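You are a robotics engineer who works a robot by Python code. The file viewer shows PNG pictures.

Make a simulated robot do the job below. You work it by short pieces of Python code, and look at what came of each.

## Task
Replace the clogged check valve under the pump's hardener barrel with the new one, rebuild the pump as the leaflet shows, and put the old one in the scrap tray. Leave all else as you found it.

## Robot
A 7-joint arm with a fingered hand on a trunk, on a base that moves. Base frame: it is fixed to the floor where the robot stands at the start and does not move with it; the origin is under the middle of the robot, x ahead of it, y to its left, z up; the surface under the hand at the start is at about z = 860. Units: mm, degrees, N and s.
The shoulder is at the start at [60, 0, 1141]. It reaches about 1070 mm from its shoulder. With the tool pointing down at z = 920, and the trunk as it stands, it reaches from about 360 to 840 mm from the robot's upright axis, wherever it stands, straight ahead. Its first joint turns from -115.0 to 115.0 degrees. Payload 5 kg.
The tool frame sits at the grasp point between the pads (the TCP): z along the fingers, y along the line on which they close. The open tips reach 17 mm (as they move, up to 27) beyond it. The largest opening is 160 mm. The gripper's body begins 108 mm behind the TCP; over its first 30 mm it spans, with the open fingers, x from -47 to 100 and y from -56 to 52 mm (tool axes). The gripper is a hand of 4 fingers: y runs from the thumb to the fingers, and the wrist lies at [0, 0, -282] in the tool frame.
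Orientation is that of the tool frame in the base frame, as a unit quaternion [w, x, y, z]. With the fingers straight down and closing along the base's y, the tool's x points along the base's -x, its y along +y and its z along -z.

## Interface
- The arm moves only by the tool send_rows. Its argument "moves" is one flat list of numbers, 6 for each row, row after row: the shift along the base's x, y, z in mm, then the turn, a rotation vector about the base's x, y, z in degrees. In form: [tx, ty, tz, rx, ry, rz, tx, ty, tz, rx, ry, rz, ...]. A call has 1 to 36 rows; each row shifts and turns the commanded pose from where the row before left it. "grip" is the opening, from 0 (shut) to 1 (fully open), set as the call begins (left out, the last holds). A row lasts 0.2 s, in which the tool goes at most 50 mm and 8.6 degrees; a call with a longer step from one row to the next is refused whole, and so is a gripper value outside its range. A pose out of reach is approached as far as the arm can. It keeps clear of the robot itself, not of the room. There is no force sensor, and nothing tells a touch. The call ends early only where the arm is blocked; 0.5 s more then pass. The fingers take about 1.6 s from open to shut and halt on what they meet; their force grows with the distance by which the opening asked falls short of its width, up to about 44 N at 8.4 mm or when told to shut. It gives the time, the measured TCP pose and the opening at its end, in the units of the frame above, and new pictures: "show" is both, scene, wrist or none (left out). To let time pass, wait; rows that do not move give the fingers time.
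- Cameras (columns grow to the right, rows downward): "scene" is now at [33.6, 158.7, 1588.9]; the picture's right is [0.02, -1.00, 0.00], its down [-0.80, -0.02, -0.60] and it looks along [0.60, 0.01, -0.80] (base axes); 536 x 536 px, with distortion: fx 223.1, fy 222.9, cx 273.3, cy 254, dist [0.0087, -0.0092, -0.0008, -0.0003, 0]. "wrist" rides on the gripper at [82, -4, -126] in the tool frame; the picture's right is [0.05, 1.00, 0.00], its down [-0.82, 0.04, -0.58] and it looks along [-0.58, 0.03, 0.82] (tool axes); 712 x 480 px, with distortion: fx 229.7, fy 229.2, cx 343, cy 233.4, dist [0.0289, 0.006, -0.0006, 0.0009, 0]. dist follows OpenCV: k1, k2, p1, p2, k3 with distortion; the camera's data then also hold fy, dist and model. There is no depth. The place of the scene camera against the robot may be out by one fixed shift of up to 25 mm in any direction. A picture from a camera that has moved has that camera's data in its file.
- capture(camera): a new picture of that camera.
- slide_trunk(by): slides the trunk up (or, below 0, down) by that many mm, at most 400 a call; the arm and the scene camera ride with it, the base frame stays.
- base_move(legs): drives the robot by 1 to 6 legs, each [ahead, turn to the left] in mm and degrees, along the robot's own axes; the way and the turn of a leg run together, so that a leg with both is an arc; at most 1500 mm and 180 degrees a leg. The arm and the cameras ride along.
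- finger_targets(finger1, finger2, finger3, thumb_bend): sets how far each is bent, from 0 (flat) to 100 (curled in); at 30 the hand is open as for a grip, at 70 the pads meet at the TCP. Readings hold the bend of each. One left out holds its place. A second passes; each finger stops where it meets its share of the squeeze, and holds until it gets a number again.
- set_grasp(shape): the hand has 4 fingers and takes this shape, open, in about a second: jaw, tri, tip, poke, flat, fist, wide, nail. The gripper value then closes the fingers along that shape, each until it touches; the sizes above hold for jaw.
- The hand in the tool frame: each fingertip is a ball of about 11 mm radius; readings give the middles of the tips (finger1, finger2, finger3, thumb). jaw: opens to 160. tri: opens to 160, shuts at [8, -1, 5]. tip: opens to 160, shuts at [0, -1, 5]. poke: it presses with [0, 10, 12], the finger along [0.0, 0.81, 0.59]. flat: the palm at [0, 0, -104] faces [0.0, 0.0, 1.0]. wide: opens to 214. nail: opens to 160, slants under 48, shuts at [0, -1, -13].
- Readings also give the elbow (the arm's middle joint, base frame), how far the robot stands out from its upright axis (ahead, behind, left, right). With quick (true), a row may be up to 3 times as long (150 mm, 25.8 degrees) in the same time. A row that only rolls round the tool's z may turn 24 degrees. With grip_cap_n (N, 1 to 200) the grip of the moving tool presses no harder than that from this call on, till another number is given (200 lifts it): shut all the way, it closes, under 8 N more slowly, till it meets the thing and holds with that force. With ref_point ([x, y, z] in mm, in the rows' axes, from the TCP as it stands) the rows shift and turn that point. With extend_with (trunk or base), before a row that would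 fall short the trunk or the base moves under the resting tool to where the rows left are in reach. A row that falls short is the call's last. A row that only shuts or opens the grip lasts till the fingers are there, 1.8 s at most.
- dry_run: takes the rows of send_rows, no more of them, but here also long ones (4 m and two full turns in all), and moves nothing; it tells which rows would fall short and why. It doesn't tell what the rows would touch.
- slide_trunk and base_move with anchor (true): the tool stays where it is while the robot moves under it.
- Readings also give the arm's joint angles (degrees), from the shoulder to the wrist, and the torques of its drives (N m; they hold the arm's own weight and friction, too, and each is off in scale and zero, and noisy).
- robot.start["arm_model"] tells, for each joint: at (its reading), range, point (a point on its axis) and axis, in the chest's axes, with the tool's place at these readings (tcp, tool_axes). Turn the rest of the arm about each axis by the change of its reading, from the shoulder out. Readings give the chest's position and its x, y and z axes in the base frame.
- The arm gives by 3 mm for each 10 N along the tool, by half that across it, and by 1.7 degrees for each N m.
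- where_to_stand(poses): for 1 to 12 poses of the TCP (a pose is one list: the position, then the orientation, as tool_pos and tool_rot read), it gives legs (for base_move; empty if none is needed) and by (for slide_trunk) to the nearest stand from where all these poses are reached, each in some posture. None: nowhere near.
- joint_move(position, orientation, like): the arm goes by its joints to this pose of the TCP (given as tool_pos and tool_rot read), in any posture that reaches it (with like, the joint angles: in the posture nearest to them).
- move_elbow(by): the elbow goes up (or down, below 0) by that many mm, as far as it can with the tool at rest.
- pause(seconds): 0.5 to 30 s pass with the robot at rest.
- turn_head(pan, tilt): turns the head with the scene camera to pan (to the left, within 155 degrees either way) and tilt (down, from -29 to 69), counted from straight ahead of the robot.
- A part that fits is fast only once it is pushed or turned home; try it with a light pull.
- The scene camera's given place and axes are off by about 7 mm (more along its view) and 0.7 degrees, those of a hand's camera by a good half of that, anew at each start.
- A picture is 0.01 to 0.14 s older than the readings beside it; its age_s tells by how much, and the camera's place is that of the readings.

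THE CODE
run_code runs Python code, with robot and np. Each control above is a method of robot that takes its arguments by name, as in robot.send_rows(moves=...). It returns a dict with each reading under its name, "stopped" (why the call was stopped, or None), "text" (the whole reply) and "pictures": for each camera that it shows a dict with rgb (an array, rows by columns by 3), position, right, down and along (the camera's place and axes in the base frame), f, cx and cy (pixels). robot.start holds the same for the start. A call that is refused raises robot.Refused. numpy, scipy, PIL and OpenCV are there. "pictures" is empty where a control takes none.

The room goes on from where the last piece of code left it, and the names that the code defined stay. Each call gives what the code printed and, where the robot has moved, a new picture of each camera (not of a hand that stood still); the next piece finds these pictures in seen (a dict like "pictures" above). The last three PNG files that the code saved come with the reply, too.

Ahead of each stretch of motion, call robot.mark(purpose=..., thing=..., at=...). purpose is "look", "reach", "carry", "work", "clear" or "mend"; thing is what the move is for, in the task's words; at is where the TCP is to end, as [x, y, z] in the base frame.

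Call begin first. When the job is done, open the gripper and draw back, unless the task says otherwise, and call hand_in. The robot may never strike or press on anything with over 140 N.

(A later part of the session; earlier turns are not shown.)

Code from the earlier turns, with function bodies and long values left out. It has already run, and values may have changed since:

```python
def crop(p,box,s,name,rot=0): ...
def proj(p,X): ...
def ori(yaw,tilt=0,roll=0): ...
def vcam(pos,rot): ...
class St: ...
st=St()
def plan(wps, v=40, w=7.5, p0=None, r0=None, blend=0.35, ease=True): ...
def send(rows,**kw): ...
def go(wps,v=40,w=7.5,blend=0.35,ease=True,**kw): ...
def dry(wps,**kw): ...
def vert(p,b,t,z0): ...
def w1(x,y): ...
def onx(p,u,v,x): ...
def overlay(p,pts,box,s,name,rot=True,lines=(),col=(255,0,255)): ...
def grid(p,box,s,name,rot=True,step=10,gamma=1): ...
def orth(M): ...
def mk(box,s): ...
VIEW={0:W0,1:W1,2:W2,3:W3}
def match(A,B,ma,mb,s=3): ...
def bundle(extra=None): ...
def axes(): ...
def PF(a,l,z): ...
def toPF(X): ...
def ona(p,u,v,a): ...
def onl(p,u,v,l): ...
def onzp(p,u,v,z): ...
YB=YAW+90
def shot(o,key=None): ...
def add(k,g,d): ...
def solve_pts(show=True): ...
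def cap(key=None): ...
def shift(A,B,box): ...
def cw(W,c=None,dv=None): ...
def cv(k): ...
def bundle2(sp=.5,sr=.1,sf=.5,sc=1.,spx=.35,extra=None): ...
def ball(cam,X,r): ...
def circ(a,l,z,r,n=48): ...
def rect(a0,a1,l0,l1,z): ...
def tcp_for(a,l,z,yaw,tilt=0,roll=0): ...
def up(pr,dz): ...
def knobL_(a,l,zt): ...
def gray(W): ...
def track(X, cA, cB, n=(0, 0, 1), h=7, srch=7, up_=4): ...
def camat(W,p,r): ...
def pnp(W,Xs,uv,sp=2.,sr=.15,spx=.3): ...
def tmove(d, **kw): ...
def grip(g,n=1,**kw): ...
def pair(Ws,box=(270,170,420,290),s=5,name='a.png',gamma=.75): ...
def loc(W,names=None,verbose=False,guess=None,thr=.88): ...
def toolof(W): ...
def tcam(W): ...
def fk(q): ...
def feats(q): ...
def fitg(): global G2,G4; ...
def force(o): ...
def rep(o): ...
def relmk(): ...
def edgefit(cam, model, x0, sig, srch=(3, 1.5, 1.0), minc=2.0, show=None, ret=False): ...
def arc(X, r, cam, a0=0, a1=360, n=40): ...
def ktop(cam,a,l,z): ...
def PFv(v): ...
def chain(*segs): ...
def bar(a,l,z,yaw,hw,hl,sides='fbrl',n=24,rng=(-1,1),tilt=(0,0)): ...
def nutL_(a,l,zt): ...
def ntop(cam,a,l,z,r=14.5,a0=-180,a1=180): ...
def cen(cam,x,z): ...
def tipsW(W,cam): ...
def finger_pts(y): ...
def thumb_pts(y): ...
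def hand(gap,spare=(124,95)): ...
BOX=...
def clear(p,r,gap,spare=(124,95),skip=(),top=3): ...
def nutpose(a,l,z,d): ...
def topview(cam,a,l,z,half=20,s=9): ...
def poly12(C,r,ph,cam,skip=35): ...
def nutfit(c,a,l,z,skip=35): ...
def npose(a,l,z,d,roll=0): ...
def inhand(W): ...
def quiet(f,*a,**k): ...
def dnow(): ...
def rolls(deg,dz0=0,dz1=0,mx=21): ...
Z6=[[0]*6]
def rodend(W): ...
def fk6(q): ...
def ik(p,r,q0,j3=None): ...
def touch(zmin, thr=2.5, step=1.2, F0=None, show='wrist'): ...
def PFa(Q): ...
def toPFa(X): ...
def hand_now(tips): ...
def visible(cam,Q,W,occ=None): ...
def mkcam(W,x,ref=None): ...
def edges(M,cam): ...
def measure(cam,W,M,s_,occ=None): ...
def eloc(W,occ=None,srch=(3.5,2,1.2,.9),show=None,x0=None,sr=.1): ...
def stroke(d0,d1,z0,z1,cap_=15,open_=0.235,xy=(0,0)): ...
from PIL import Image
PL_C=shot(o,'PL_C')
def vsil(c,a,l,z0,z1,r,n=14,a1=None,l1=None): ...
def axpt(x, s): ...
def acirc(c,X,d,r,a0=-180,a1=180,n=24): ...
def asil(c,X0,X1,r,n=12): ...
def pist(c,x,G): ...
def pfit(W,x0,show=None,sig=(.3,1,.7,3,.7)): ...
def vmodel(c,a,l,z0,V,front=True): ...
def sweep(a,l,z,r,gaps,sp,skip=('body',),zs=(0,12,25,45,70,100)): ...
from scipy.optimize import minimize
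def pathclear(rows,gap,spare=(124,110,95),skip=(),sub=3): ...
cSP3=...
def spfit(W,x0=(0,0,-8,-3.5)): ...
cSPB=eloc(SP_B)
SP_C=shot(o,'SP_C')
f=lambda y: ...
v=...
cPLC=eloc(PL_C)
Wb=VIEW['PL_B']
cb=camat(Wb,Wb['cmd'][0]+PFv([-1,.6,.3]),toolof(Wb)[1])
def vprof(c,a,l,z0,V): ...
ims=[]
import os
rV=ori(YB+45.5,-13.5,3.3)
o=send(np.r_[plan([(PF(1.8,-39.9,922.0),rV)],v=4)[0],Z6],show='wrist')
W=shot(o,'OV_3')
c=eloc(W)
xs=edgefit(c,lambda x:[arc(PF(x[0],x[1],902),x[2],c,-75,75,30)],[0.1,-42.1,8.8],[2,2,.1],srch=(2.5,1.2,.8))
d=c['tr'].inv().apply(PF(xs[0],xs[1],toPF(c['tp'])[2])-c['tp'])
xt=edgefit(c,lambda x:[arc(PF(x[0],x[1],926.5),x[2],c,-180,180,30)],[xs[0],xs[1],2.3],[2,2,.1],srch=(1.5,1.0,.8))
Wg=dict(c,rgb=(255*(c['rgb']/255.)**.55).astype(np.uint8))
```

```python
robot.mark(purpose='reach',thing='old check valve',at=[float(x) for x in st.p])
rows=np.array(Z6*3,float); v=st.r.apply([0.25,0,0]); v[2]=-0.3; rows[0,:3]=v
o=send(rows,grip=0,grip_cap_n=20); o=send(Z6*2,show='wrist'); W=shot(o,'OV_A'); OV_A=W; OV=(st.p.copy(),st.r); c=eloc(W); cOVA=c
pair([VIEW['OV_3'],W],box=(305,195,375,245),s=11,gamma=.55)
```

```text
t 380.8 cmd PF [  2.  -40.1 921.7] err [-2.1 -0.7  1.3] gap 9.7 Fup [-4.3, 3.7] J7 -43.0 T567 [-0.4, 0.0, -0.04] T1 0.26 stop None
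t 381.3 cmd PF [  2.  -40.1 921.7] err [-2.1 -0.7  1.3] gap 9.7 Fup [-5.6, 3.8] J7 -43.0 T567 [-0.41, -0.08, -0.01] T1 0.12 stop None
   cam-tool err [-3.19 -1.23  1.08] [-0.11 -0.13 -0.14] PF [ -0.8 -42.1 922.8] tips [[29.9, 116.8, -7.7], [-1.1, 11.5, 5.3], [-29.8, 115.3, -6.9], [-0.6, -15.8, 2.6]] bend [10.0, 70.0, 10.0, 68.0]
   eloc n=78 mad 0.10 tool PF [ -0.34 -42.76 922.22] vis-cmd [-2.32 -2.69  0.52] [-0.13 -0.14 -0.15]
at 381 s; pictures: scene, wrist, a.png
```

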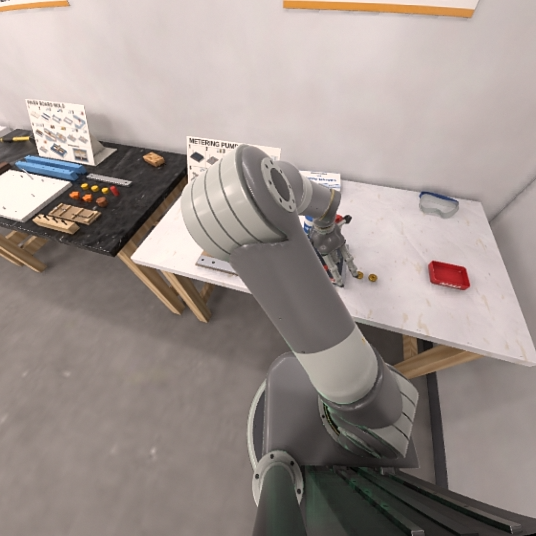

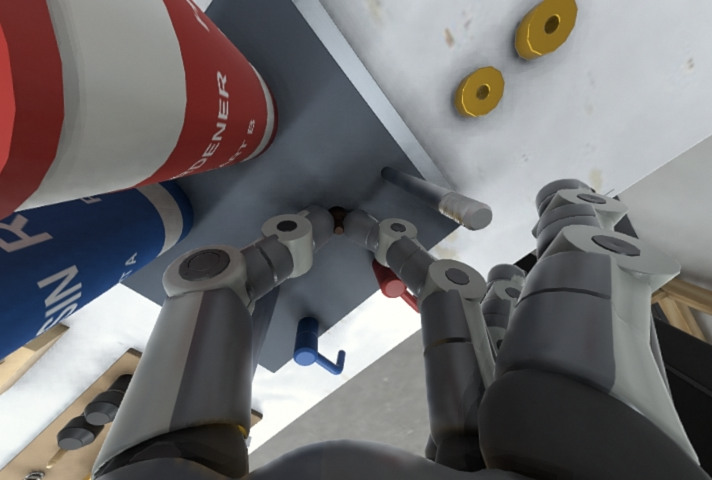

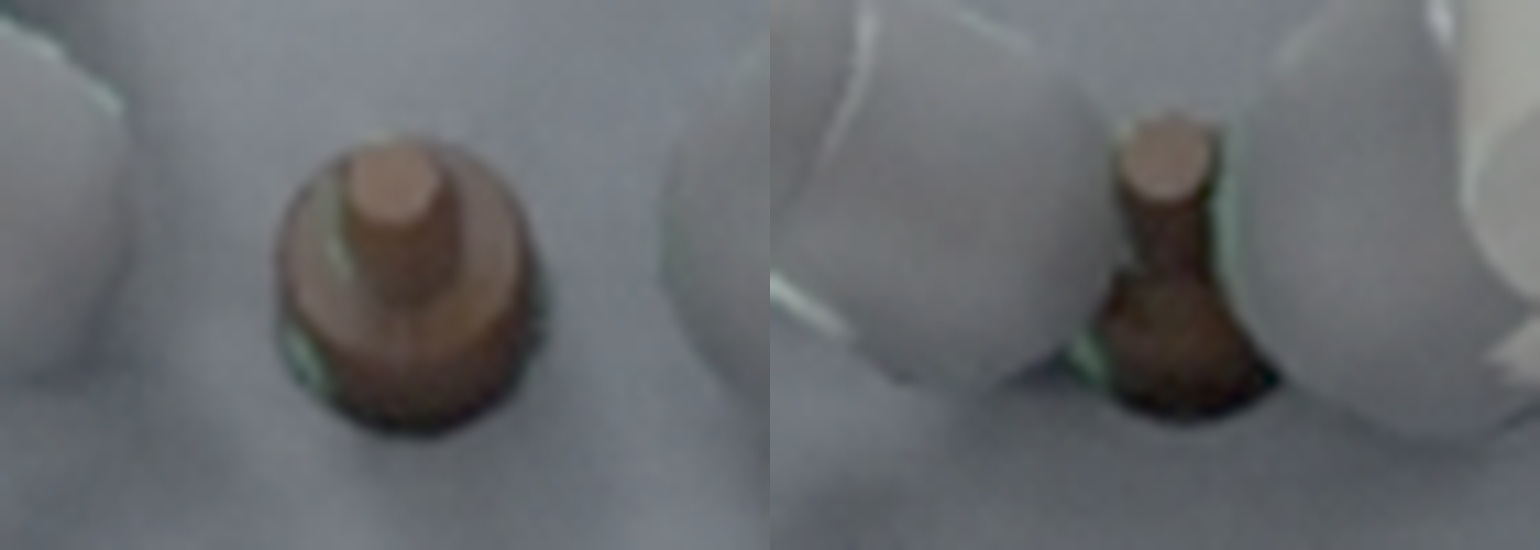

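```python
robot.mark(purpose='work',thing='old check valve',at=[float(x) for x in st.p+[0,0,20]])
Ws=[OV_A]
for dz in (2.0,2.5):
    o=send([[0,0,dz/2,0,0,0]]*2+Z6,show='wrist'); Ws.append(shot(o))
    if force(o)[1]<-14: break
c=eloc(Ws[-1])
pair(Ws,box=(315,195,365,245),s=10,gamma=.55)
```

```text
t 382.4 cmd PF [  2.  -40.1 923.7] err [-2.1  0.3  1.2] gap 6.7 Fup [-9.3, 2.1] J7 -42.8 T567 [-0.48, 0.16, -0.09] T1 0.37 stop None
   cam-tool err [-1.62 -0.17  1.75] [-0.13 -0.16 -0.17] PF [  0.4 -40.6 925.4] tips [[30.2, 112.9, -5.9], [-1.1, 11.5, 5.3], [-29.9, 113.2, -4.8], [-0.7, -12.8, 3.0]] bend [12.0, 70.0, 12.0, 68.0]
t 383.5 cmd PF [  2.  -40.1 926.2] err [-2.4 -0.5 -2.9] gap 6.1 Fup [-6.0, 0.4] J7 -42.6 T567 [-0.42, 0.25, 0.01] T1 0.35 stop None
   cam-tool err [-2.77  0.8  -1.2 ] [-0.11 -0.09 -0.19] PF [ -0.9 -40.  925. ] tips [[29.4, 102.3, 0.7], [-0.3, 10.9, 4.7], [-29.7, 102.3, 1.0], [-0.2, -13.1, 3.1]] bend [21.0, 70.0, 21.0, 69.0]
   eloc n=83 mad 0.12 tool PF [ -0.52 -41.93 925.1 ] vis-cmd [-2.5  -1.86 -1.1 ] [-0.11 -0.12 -0.15]
at 383 s; pictures: scene, wrist, a.png
```

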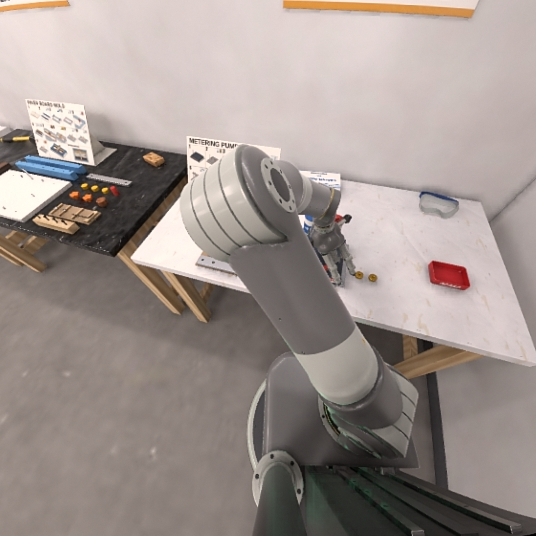

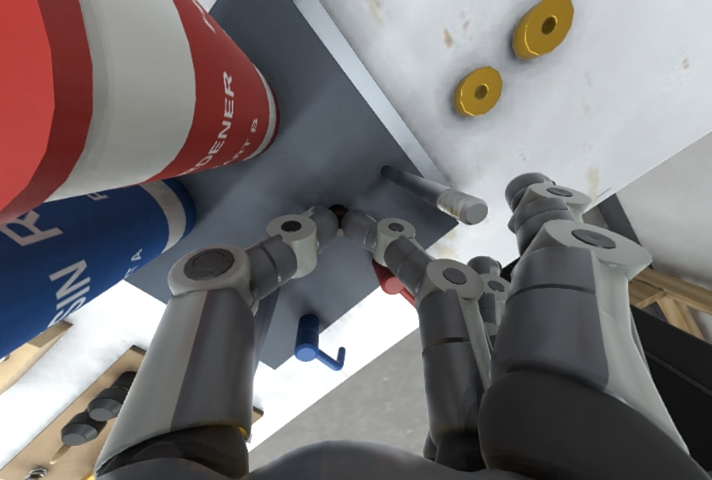

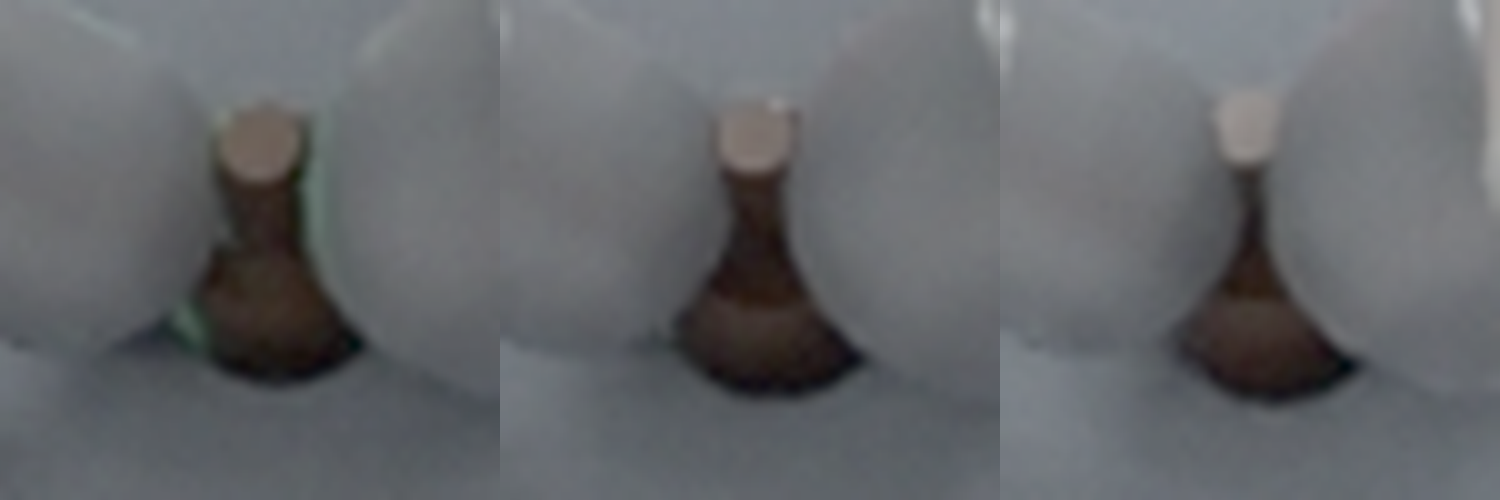

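```python
robot.mark(purpose='carry',thing='old check valve',at=[float(x) for x in PF(83,-489,900)])
p0=st.p.copy()
rows=chain(([(p0+[0,0,10],None)],dict(v=2.5,ease=False)),([(p0+[0,0,30],None)],dict(v=7,ease=False)))
o=send(np.r_[rows,Z6],show='wrist'); W=shot(o,'OV_4'); c=eloc(W); cOV4=c
pair([Ws[-1],W],box=(315,185,365,245),s=14,gamma=.55)
```

```text
t 385.4 cmd PF [  2.  -40.1 956.2] err [-2.6  0.3  0. ] gap 5.8 Fup [-6.3, -0.7] J7 -39.6 T567 [-0.56, 0.09, 0.06] T1 0.55 stop None
   cam-tool err [-3.14 -0.36  0.84] [-0.04 -0.12 -0.29] PF [ -1.  -41.2 957. ] tips [[29.9, 94.7, 3.6], [-0.3, 10.9, 4.7], [-30.2, 94.9, 4.1], [-0.2, -13.1, 3.1]] bend [27.0, 70.0, 26.0, 69.0]
   eloc n=109 mad 0.07 tool PF [ -1.02 -42.2  956.41] vis-cmd [-3.   -2.13  0.21] [-0.05 -0.17 -0.14]
at 385 s; pictures: scene, wrist, a.png
```

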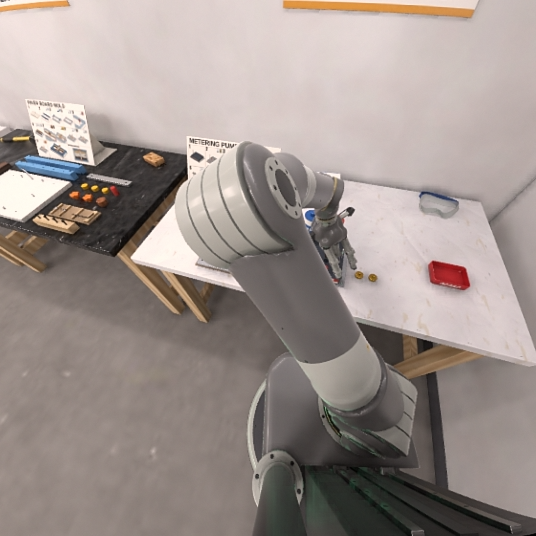

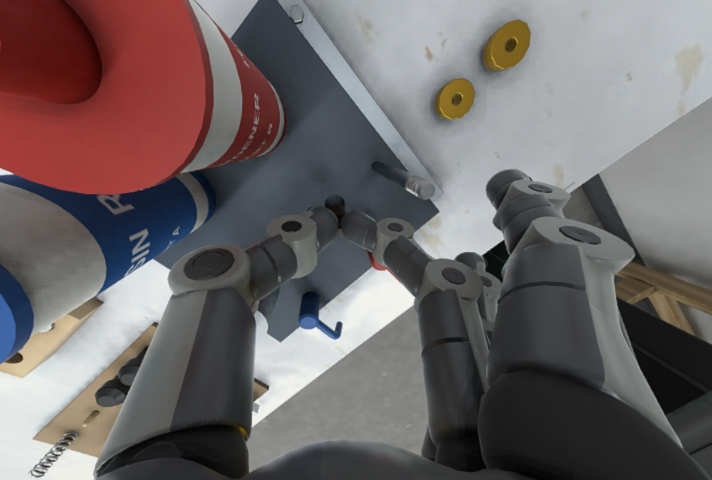

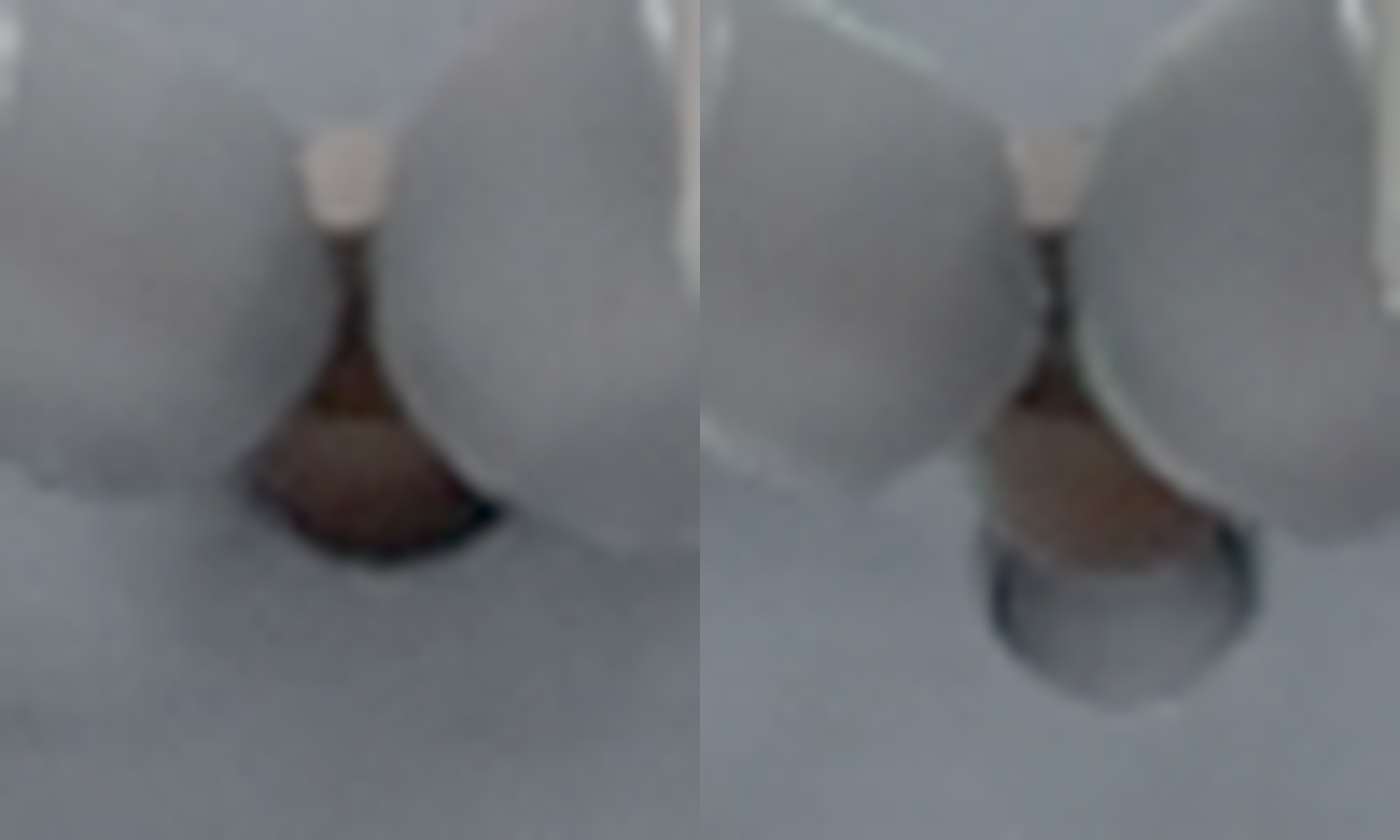

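```python
xs=edgefit(cOV4,lambda x:[arc(PF(x[0],x[1],902),x[2],cOV4,-95,95,30)],[0.1,-42.1,8.8],[2,2,.3],srch=(2.5,1.2,.8))
rows=chain(([(PF(1,-41,1075),None),(PF(5,-150,1085),None),(PF(80,-470,1000),None),(PF(84,-489,955),None)],dict(v=36,w=8)))
print(robot.dry_run(moves=[round(float(x),3) for x in rows.ravel()])['text'],len(rows)); pc=pathclear(rows,8); print(pc)
if pc[0][0]>8:
    o=send(np.r_[rows,Z6],show='wrist'); W=shot(o,'OV_5'); grid(W,(150,50,550,370),3.6,'a.png')
```

```text
edgefit [  0.33 -42.41   8.45] n 30 / 30 mad 0.10
every row is in reach
fingertips at the last pose, as now bent (base frame): [[421.0, -545.0, 964.0], [479.0, -478.0, 951.0], [391.0, -494.0, 950.0], [499.0, -465.0, 952.0]] 19
[(15.2, 'rodB', 'body', 0), (18.5, 'lidB', 'th_1', 1), (19.5, 'tieR', 'f2_0', 1), (44.9, 'lidR', 'th_0', 3)]
t 389.7 cmd PF [  84. -489.  955.] err [-1.7 -0.2  1. ] gap 5.8 Fup [-3.3, 1.1] J7 -90.4 T567 [-0.27, 0.59, -0.05] T1 0.06 stop None
   cam-tool err [-2.33 -1.7   0.39] [-0.04  0.14 -0.08] PF [  82.2 -491.2  955.4] tips [[29.9, 94.7, 3.6], [-0.3, 10.9, 4.7], [-30.2, 94.9, 4.1], [-0.2, -13.1, 3.1]] bend [27.0, 70.0, 26.0, 69.0]
at 390 s; pictures: scene, wrist, a.png
```

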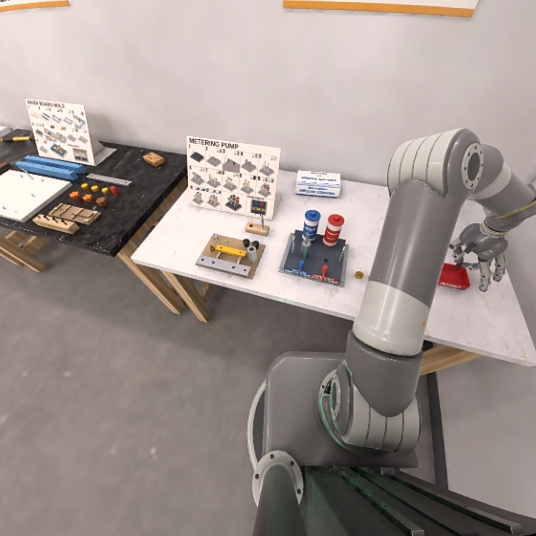

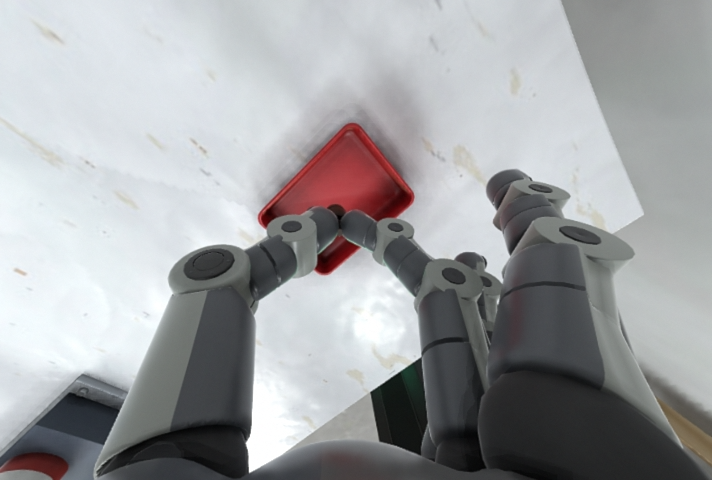

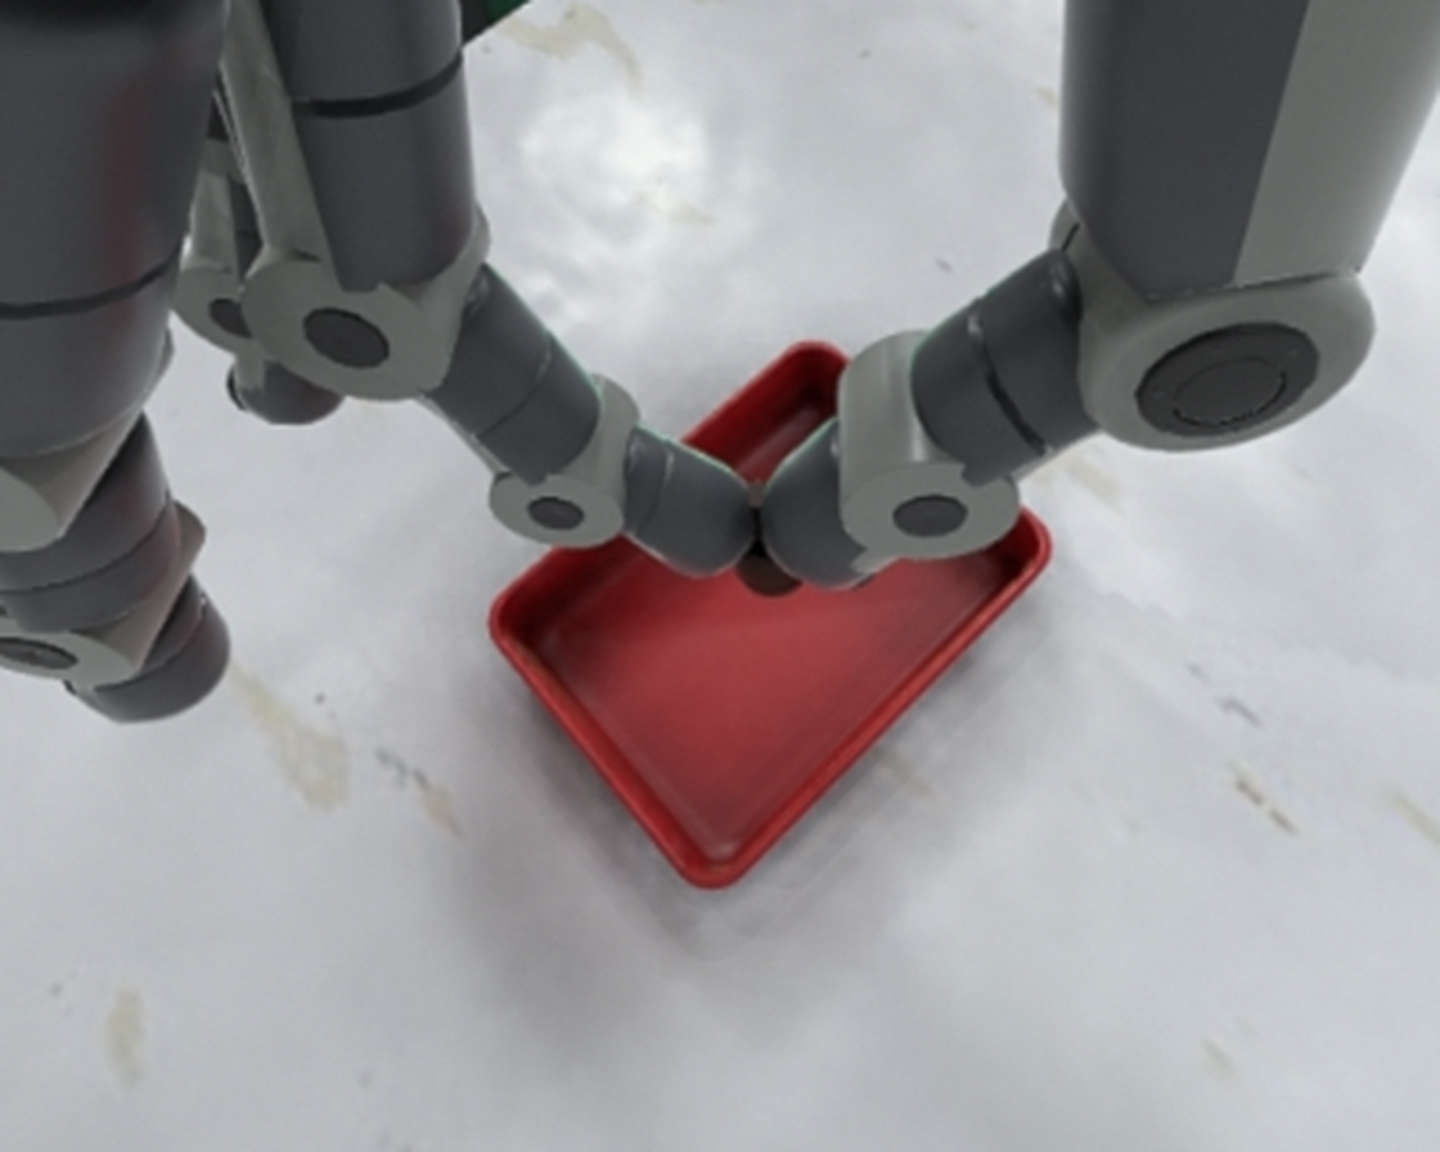

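```python
W=VIEW['OV_5']; c=camat(W,*toolof(W)); m=grid(W,(150,50,550,370),3.6,'a.png'); S=VIEW['S_plateoff']
ms=lambda x,y:(270+(x+.5)/7-.5,195+(y+.5)/7-.5)
cw=[(815,335),(483,615),(712,895),(1060,548)]
for z in (885,895,905): print(z,[onzp(c,*m(*q),z).round(0)[:2].tolist() for q in cw])
crop(S,(420,252,480,298),22,'b.png')
for z in (885,895,905): print('scene',z,[(onzp(S,*ms(*q),z)+[5,9,0]).round(0)[:2].tolist() for q in [(1128,457),(1376,505),(1405,640),(1112,595)]])
```

```text
885 [[32.0, -426.0], [32.0, -546.0], [122.0, -545.0], [122.0, -426.0]]
895 [[37.0, -430.0], [36.0, -545.0], [122.0, -544.0], [122.0, -431.0]]
905 [[41.0, -435.0], [41.0, -544.0], [122.0, -543.0], [122.0, -435.0]]
scene 885 [[130.0, -435.0], [132.0, -560.0], [46.0, -556.0], [34.0, -415.0]]
scene 895 [[121.0, -428.0], [123.0, -551.0], [38.0, -548.0], [26.0, -409.0]]
scene 905 [[112.0, -422.0], [114.0, -543.0], [30.0, -540.0], [18.0, -403.0]]
at 390 s; pictures: a.png, b.png
```

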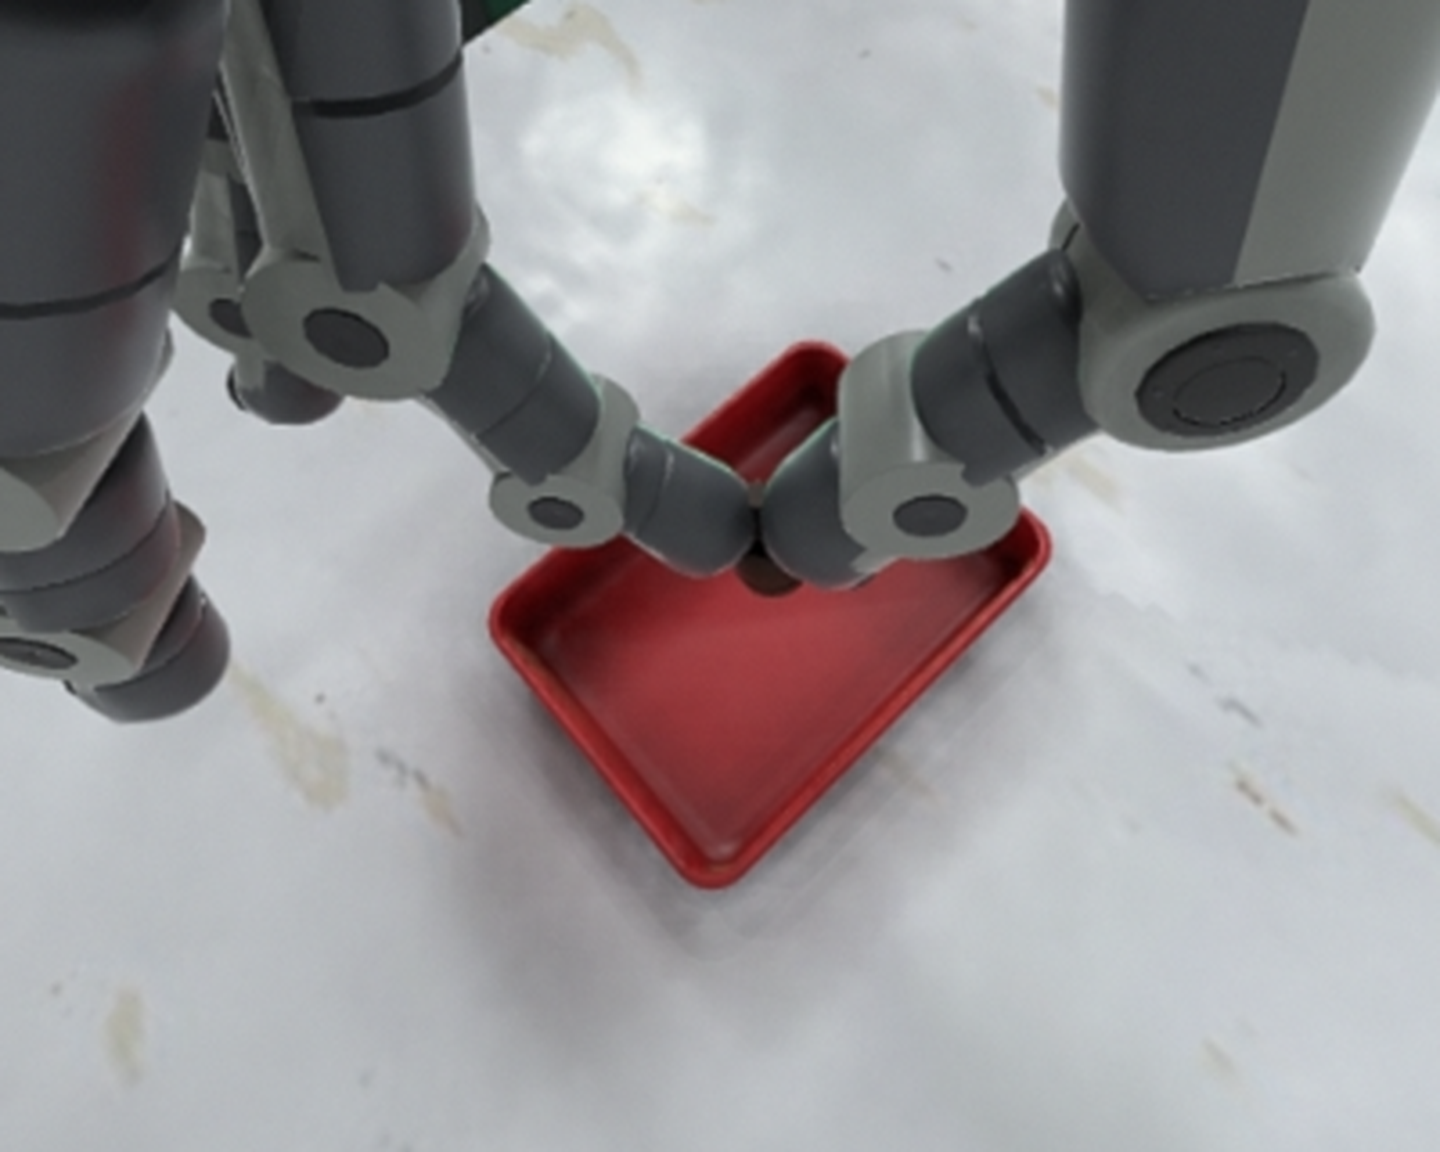

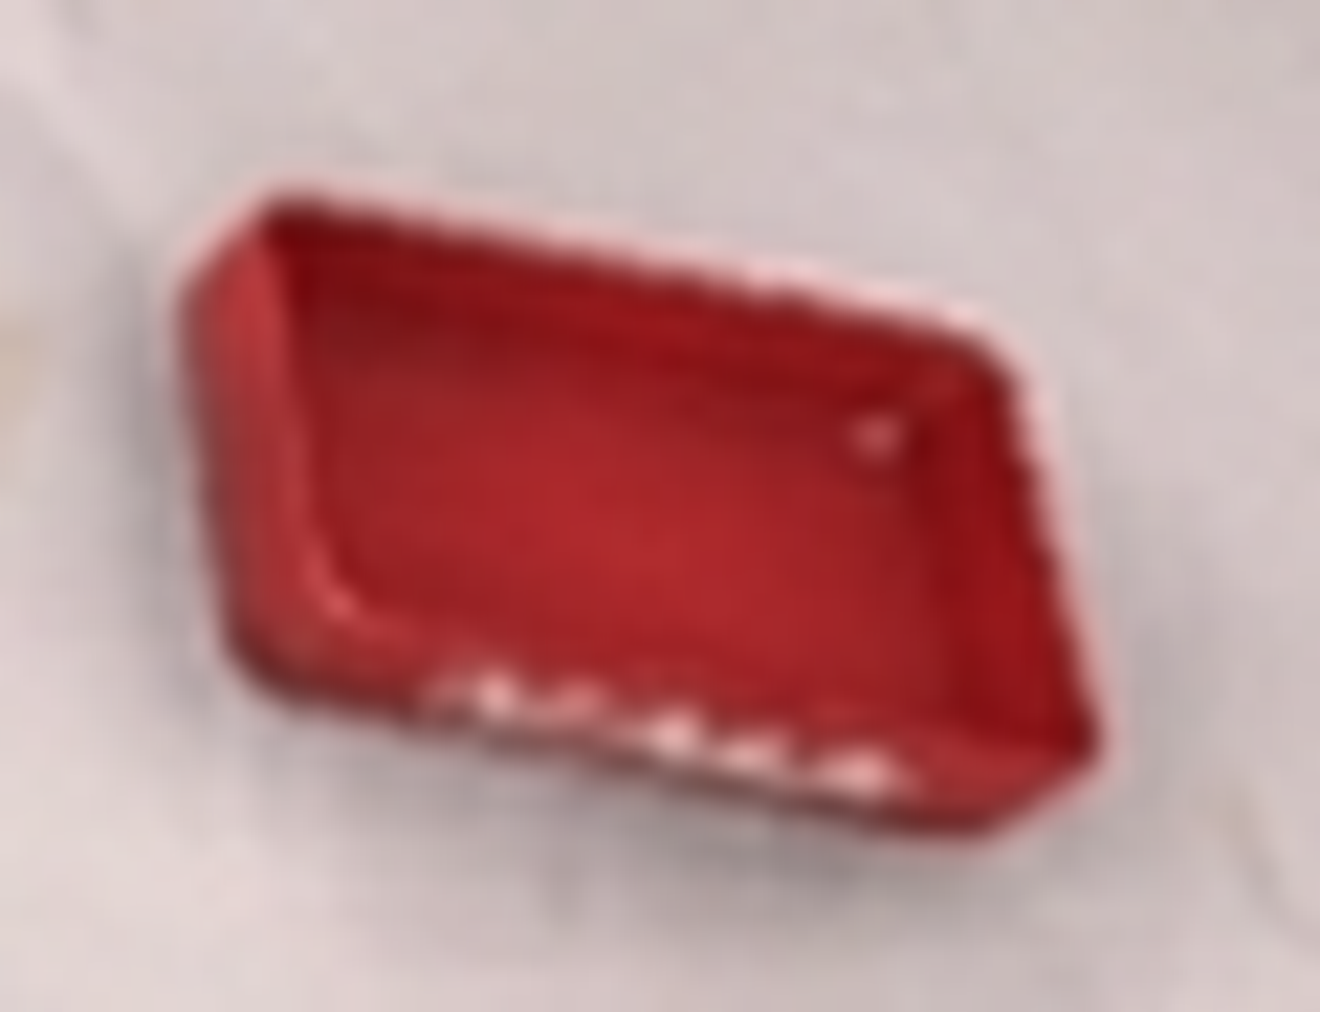

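```python
BOX.update(t1=(35,40,-546,-429,863,897),t2=(118,123,-546,-429,863,897),t3=(35,123,-546,-541,863,897),t4=(35,123,-434,-429,863,897))
cl=[clear(PF(78,-492,896),st.r,g,spare=(124,110,95),top=3) for g in (6,22)]; print(cl)
if min(x[0][0] for x in cl)>5:
    o=send(np.r_[plan([(PF(80,-491,925),None),(PF(80,-491,903),None)],v=10)[0],Z6])
    o=touch(893,thr=3.0,step=1.6); W=shot(o,'OV_B')
    pair([VIEW['OV_5'],W],box=(315,185,365,245),s=14,gamma=.55)
```

```text
[[(7.6, 't1', 'f2_0'), (15.0, 't2', 'th_0'), (20.2, 't3', 'f2_0')], [(4.3, 't1', 'f2_0'), (10.3, 't2', 'th_0'), (16.0, 't3', 'f2_0')]]
at 390 s; pictures: none, as the robot has not moved
```

```python
cl=[clear(PF(81.5,-492,896),st.r,g,spare=(124,110,95),top=3) for g in (6,20)]; print(cl)
if min(x[0][0] for x in cl)>5:
    o=send(np.r_[plan([(PF(83.5,-491,925),None),(PF(83.5,-491,903),None)],v=10)[0],Z6])
    o=touch(893,thr=3.0,step=1.6); W=shot(o,'OV_B')
    pair([VIEW['OV_5'],W],box=(315,185,365,245),s=14,gamma=.55)
```

```text
[[(10.0, 't1', 'f2_0'), (11.9, 't2', 'th_0'), (20.2, 't3', 'f2_0')], [(7.1, 't1', 'f2_0'), (7.7, 't2', 'th_0'), (16.5, 't3', 'f2_0')]]
t 391.4 cmd PF [  83.5 -491.   903. ] err [-2.4 -0.6  0.7] gap 5.8 Fup [-3.3, 1.8] J7 -94.8 T567 [-0.01, 0.6, -0.07] T1 0.47 stop None
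   z 901.4 dF [2.3 0.4]
   z 899.8 dF [ 1.4 -2.4]
   z 898.2 dF [ 1.4 -2.2]
   z 896.6 dF [5.4 2.3]
   cam-tool err [-1.64 -1.21  1.81] [-0.07  0.04 -0.17] PF [  82.2 -492.6  898.4] tips [[29.9, 94.7, 3.6], [-0.3, 10.9, 4.7], [-30.2, 94.9, 4.1], [-0.2, -13.1, 3.1]] bend [27.0, 70.0, 26.0, 69.0]
at 393 s; pictures: scene, wrist, a.png
```

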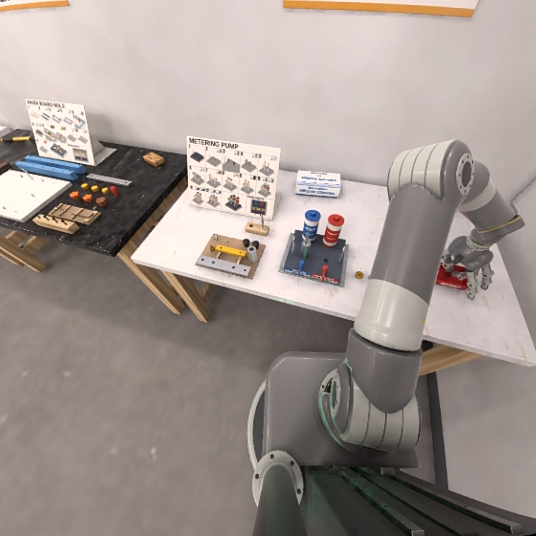

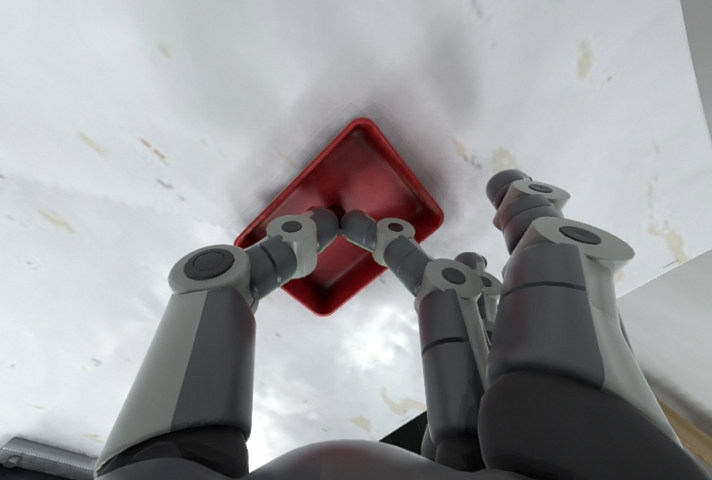

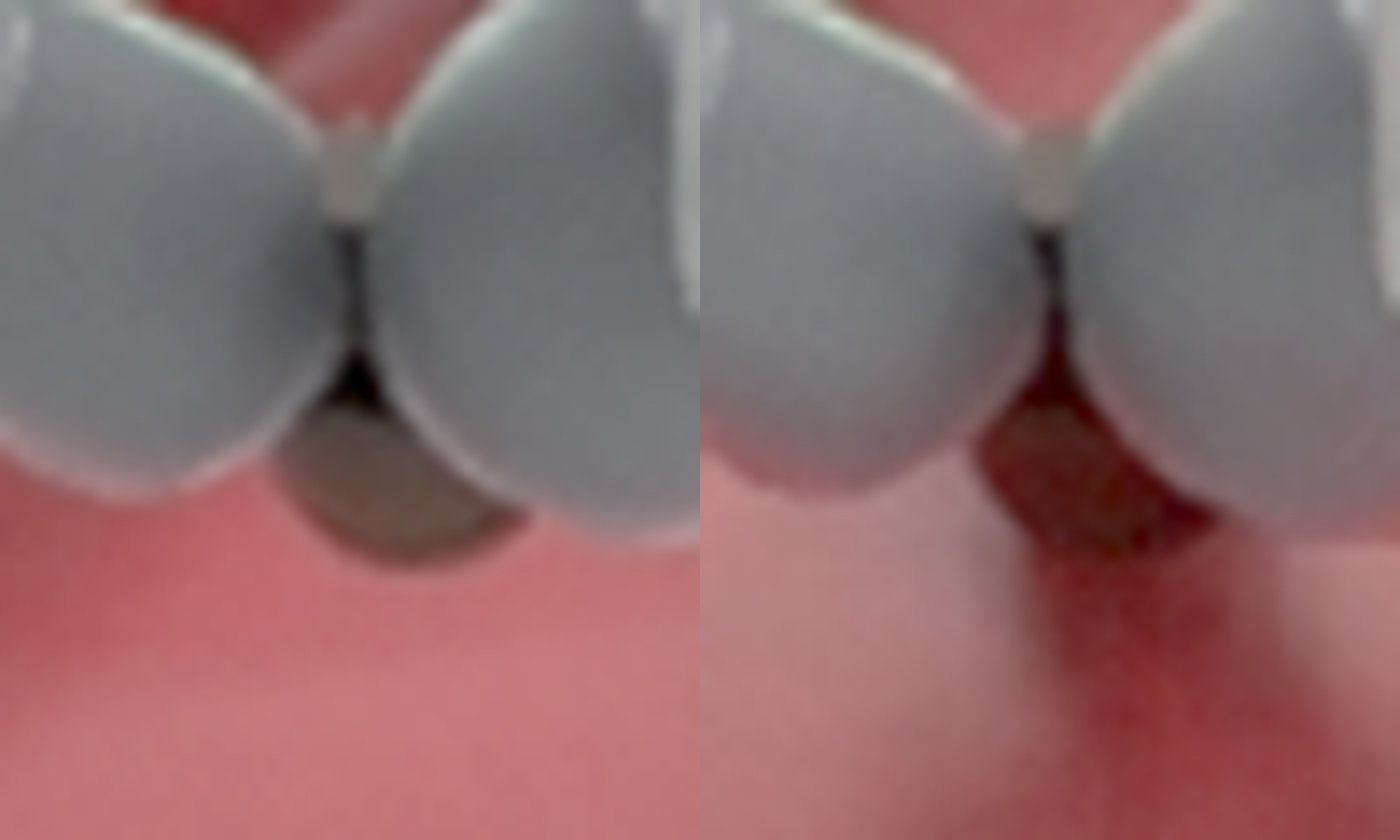

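```python
robot.mark(purpose='clear',thing='old check valve',at=[float(x) for x in st.p+[0,0,50]])
o=send(np.r_[Z6,Z6,plan([(st.p+[0,0,45],None)],v=15)[0]],grip=0.125,show='wrist'); W=shot(o,'OV_C'); grid(W,(230,110,460,330),5,'a.png',gamma=.7)
BOX['yoke']=(-60,-32,266,394,878,889.5)
for d in (-60,-50,-40,-30,-20,-10,0,10,20,30,45):
    print(d,clear(PF(-54.9,410.5,898),ori(YB+d,-13.5,5.5),24,spare=(124,110,95),skip=('newV','mat'),top=3))
for roll in (5,6):
    f=lambda x:-sweep(0.1,-42.3,923.5,ori(YB+x[0],x[1],roll),(6,20),(124,110,95),zs=(0,25,70))[0]
    s=minimize(f,[46,-13],method='Nelder-Mead',options=dict(initial_simplex=[[46,-13],[49,-13],[46,-10]],xatol=.3,fatol=.1,maxfev=60))
    print(roll,s.x.round(1),-s.fun,clear(PF(0.1,-42.3,923.5),ori(YB+s.x[0],s.x[1],roll),20,spare=(124,110,95),skip=('body',),top=4))
```

```text
t 395.7 cmd PF [  83.5 -491.   941.6] err [-3.3 -0.5  0.6] gap 19.8 Fup [-0.8, 0.1] J7 -91.7 T567 [-0.24, 0.34, 0.06] T1 0.63 stop None
   cam-tool err [-1.22 -1.37  1.59] [-0.02  0.12 -0.18] PF [  82.7 -492.6  943.2] tips [[30.2, 125.3, -14.9], [0.0, 20.7, 6.9], [-29.8, 124.3, -14.8], [0.3, -23.0, 5.0]] bend [2.0, 65.0, 2.0, 65.0]
-60 [(-4.2, 'yoke', 'th_0'), (10.0, 'st2', 'th_0'), (21.7, 'plate', 'f2_0')]
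-50 [(-4.2, 'yoke', 'th_0'), (11.2, 'st2', 'th_0'), (18.1, 'plate', 'f2_0')]
-40 [(-4.0, 'yoke', 'th_0'), (12.8, 'st2', 'th_0'), (15.0, 'plate', 'f2_0')]
-30 [(-2.8, 'yoke', 'th_0'), (12.5, 'plate', 'f2_0'), (15.1, 'st2', 'th_0')]
-20 [(-0.4, 'yoke', 'th_0'), (10.8, 'pegA', 'th_0'), (10.8, 'plate', 'f2_0')]
-10 [(2.7, 'yoke', 'th_0'), (6.7, 'pegA', 'th_0'), (9.7, 'plate', 'f2_0')]
0 [(4.6, 'pegA', 'th_0'), (6.3, 'yoke', 'th_0'), (7.8, 'plate', 'f3_0')]
10 [(5.0, 'pegA', 'th_0'), (9.3, 'plate', 'f2_0'), (10.0, 'yoke', 'th_0')]
20 [(7.6, 'pegA', 'th_0'), (10.0, 'plate', 'f2_0'), (10.6, 'yoke', 'f2_0')]
30 [(7.9, 'yoke', 'f2_0'), (9.0, 'plate', 'f3_0'), (12.0, 'pegA', 'th_0')]
45 [(3.1, 'plate', 'f3_0'), (4.2, 'yoke', 'f2_0'), (14.7, 'st2', 'f2_0')]
5 [ 47.6 -13.2] 8.5 [(8.5, 'rodB', 'body'), (8.5, 'tieR', 'f1_2'), (11.1, 'barB', 'th_2'), (14.8, 'spR', 'f2_0')]
6 [ 48.6 -13. ] 7.3 [(7.3, 'tieR', 'f1_2'), (7.4, 'rodB', 'body'), (10.2, 'barB', 'th_2'), (15.5, 'lidR', 'cam')]
at 396 s; pictures: scene, wrist, a.png
```

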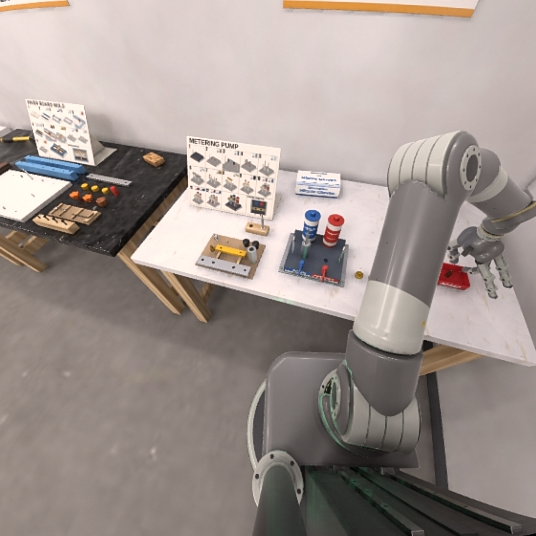

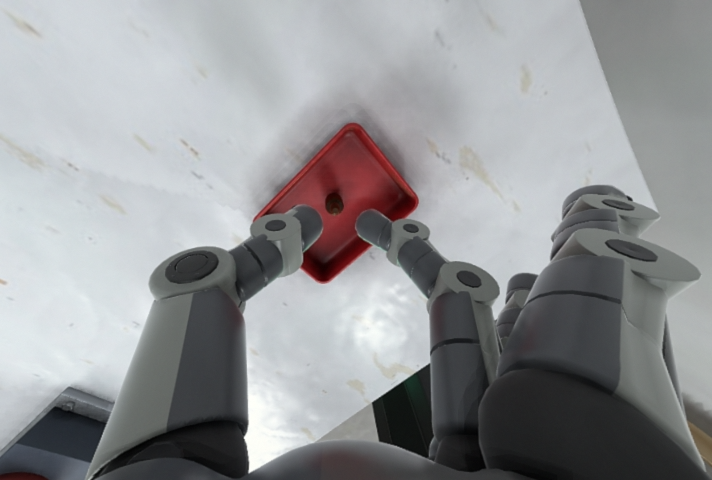

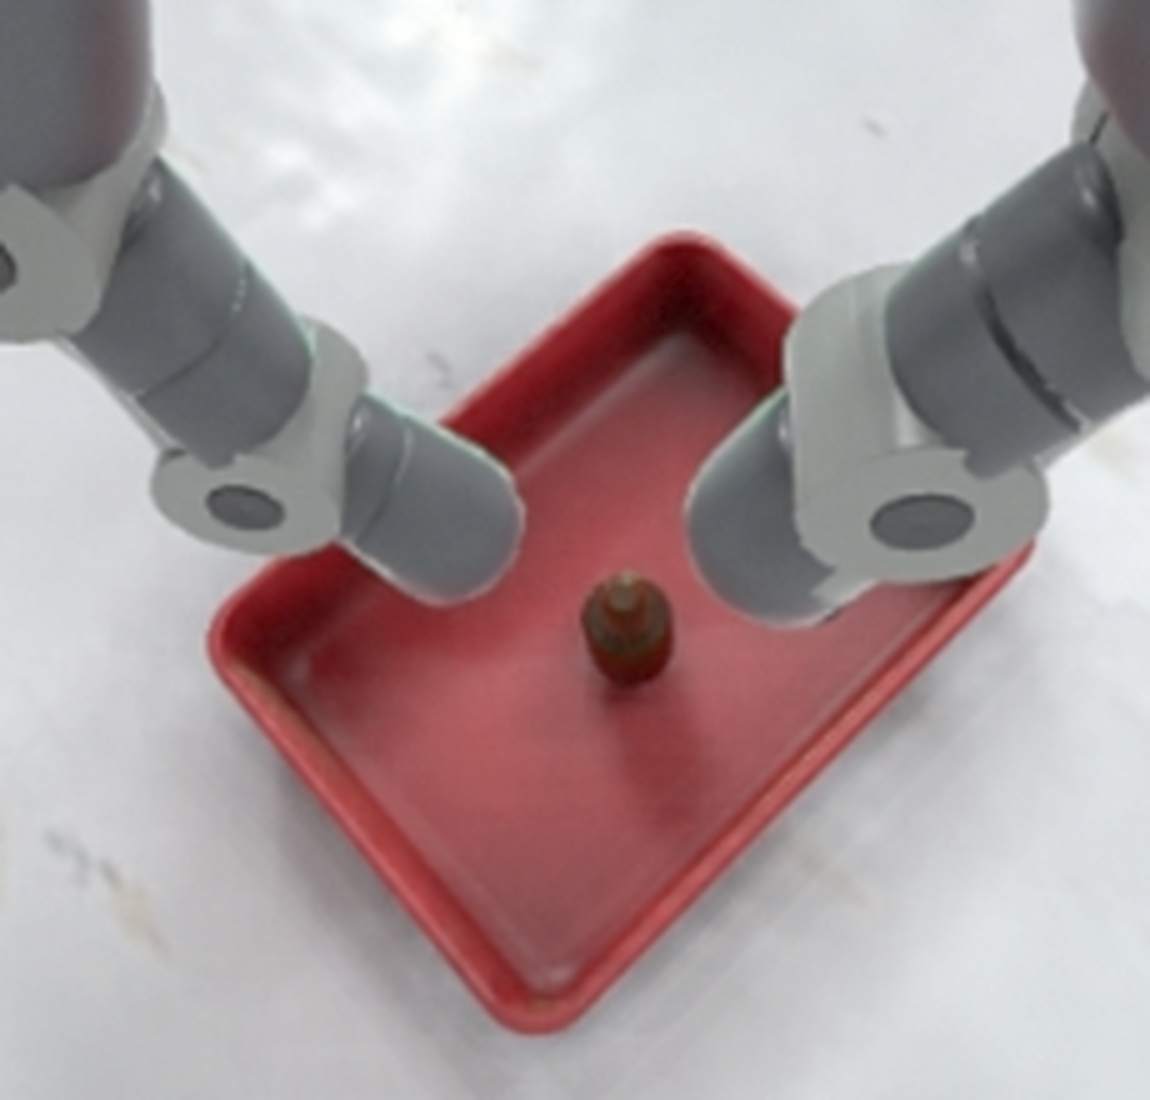

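```python
rN=ori(YB+26,-13.3,5)
robot.mark(purpose='reach',thing='new check valve',at=[float(x) for x in PF(-53,411,900)])
rows=chain(([(PF(75,-450,1000),None),(PF(15,-140,1105),None),(PF(-25,110,1105),ori(YB+33,-13.3,4.5)),(PF(-53,385,1005),rN),(PF(-53,411,965),None),(PF(-53,411,928),None)],dict(v=44,w=8)))
print(robot.dry_run(moves=[round(float(x),3) for x in rows.ravel()])['text'],len(rows)); pc=pathclear(rows,22); print(pc)
if pc[0][0]>8:
    o=send(np.r_[rows,Z6,Z6],grip=0.14,show='wrist'); W=shot(o,'NV_0'); c=eloc(W,show='b.png'); cNV0=c
    grid(W,(315,185,365,245),14,'a.png',gamma=.8)
```

```text
every row is in reach
fingertips at the last pose, as now bent (base frame): [[466.0, 387.0, 960.0], [561.0, 429.0, 923.0], [455.0, 445.0, 946.0], [604.0, 438.0, 922.0]] 25
[(17.6, 'newV', 'th_0', 24), (37.0, 'rodB', 'th_0', 13), (42.4, 't2', 'th_0', 0), (64.3, 't4', 'th_0', 1)]
t 401.4 cmd PF [-53. 411. 928.] err [-2.6 -0.8 -0.4] gap 21.3 Fup [-3.0, 3.9] J7 46.8 T567 [-0.62, -0.43, -0.08] T1 0.0 stop None
   cam-tool err [-1.9   1.25  0.55] [-0.04  0.22  0.07] PF [-55.2 411.7 928.5] tips [[30.2, 125.3, -14.9], [0.6, 21.8, 7.6], [-29.8, 124.3, -14.8], [0.0, -23.4, 3.6]] bend [2.0, 64.0, 2.0, 64.0]
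   eloc n=27 mad 0.14 tool PF [-56.01 409.47 928.58] vis-cmd [-3.01 -1.53  0.58] [-0.07  0.24  0.04]
at 401 s; pictures: scene, wrist, b.png, a.png
```

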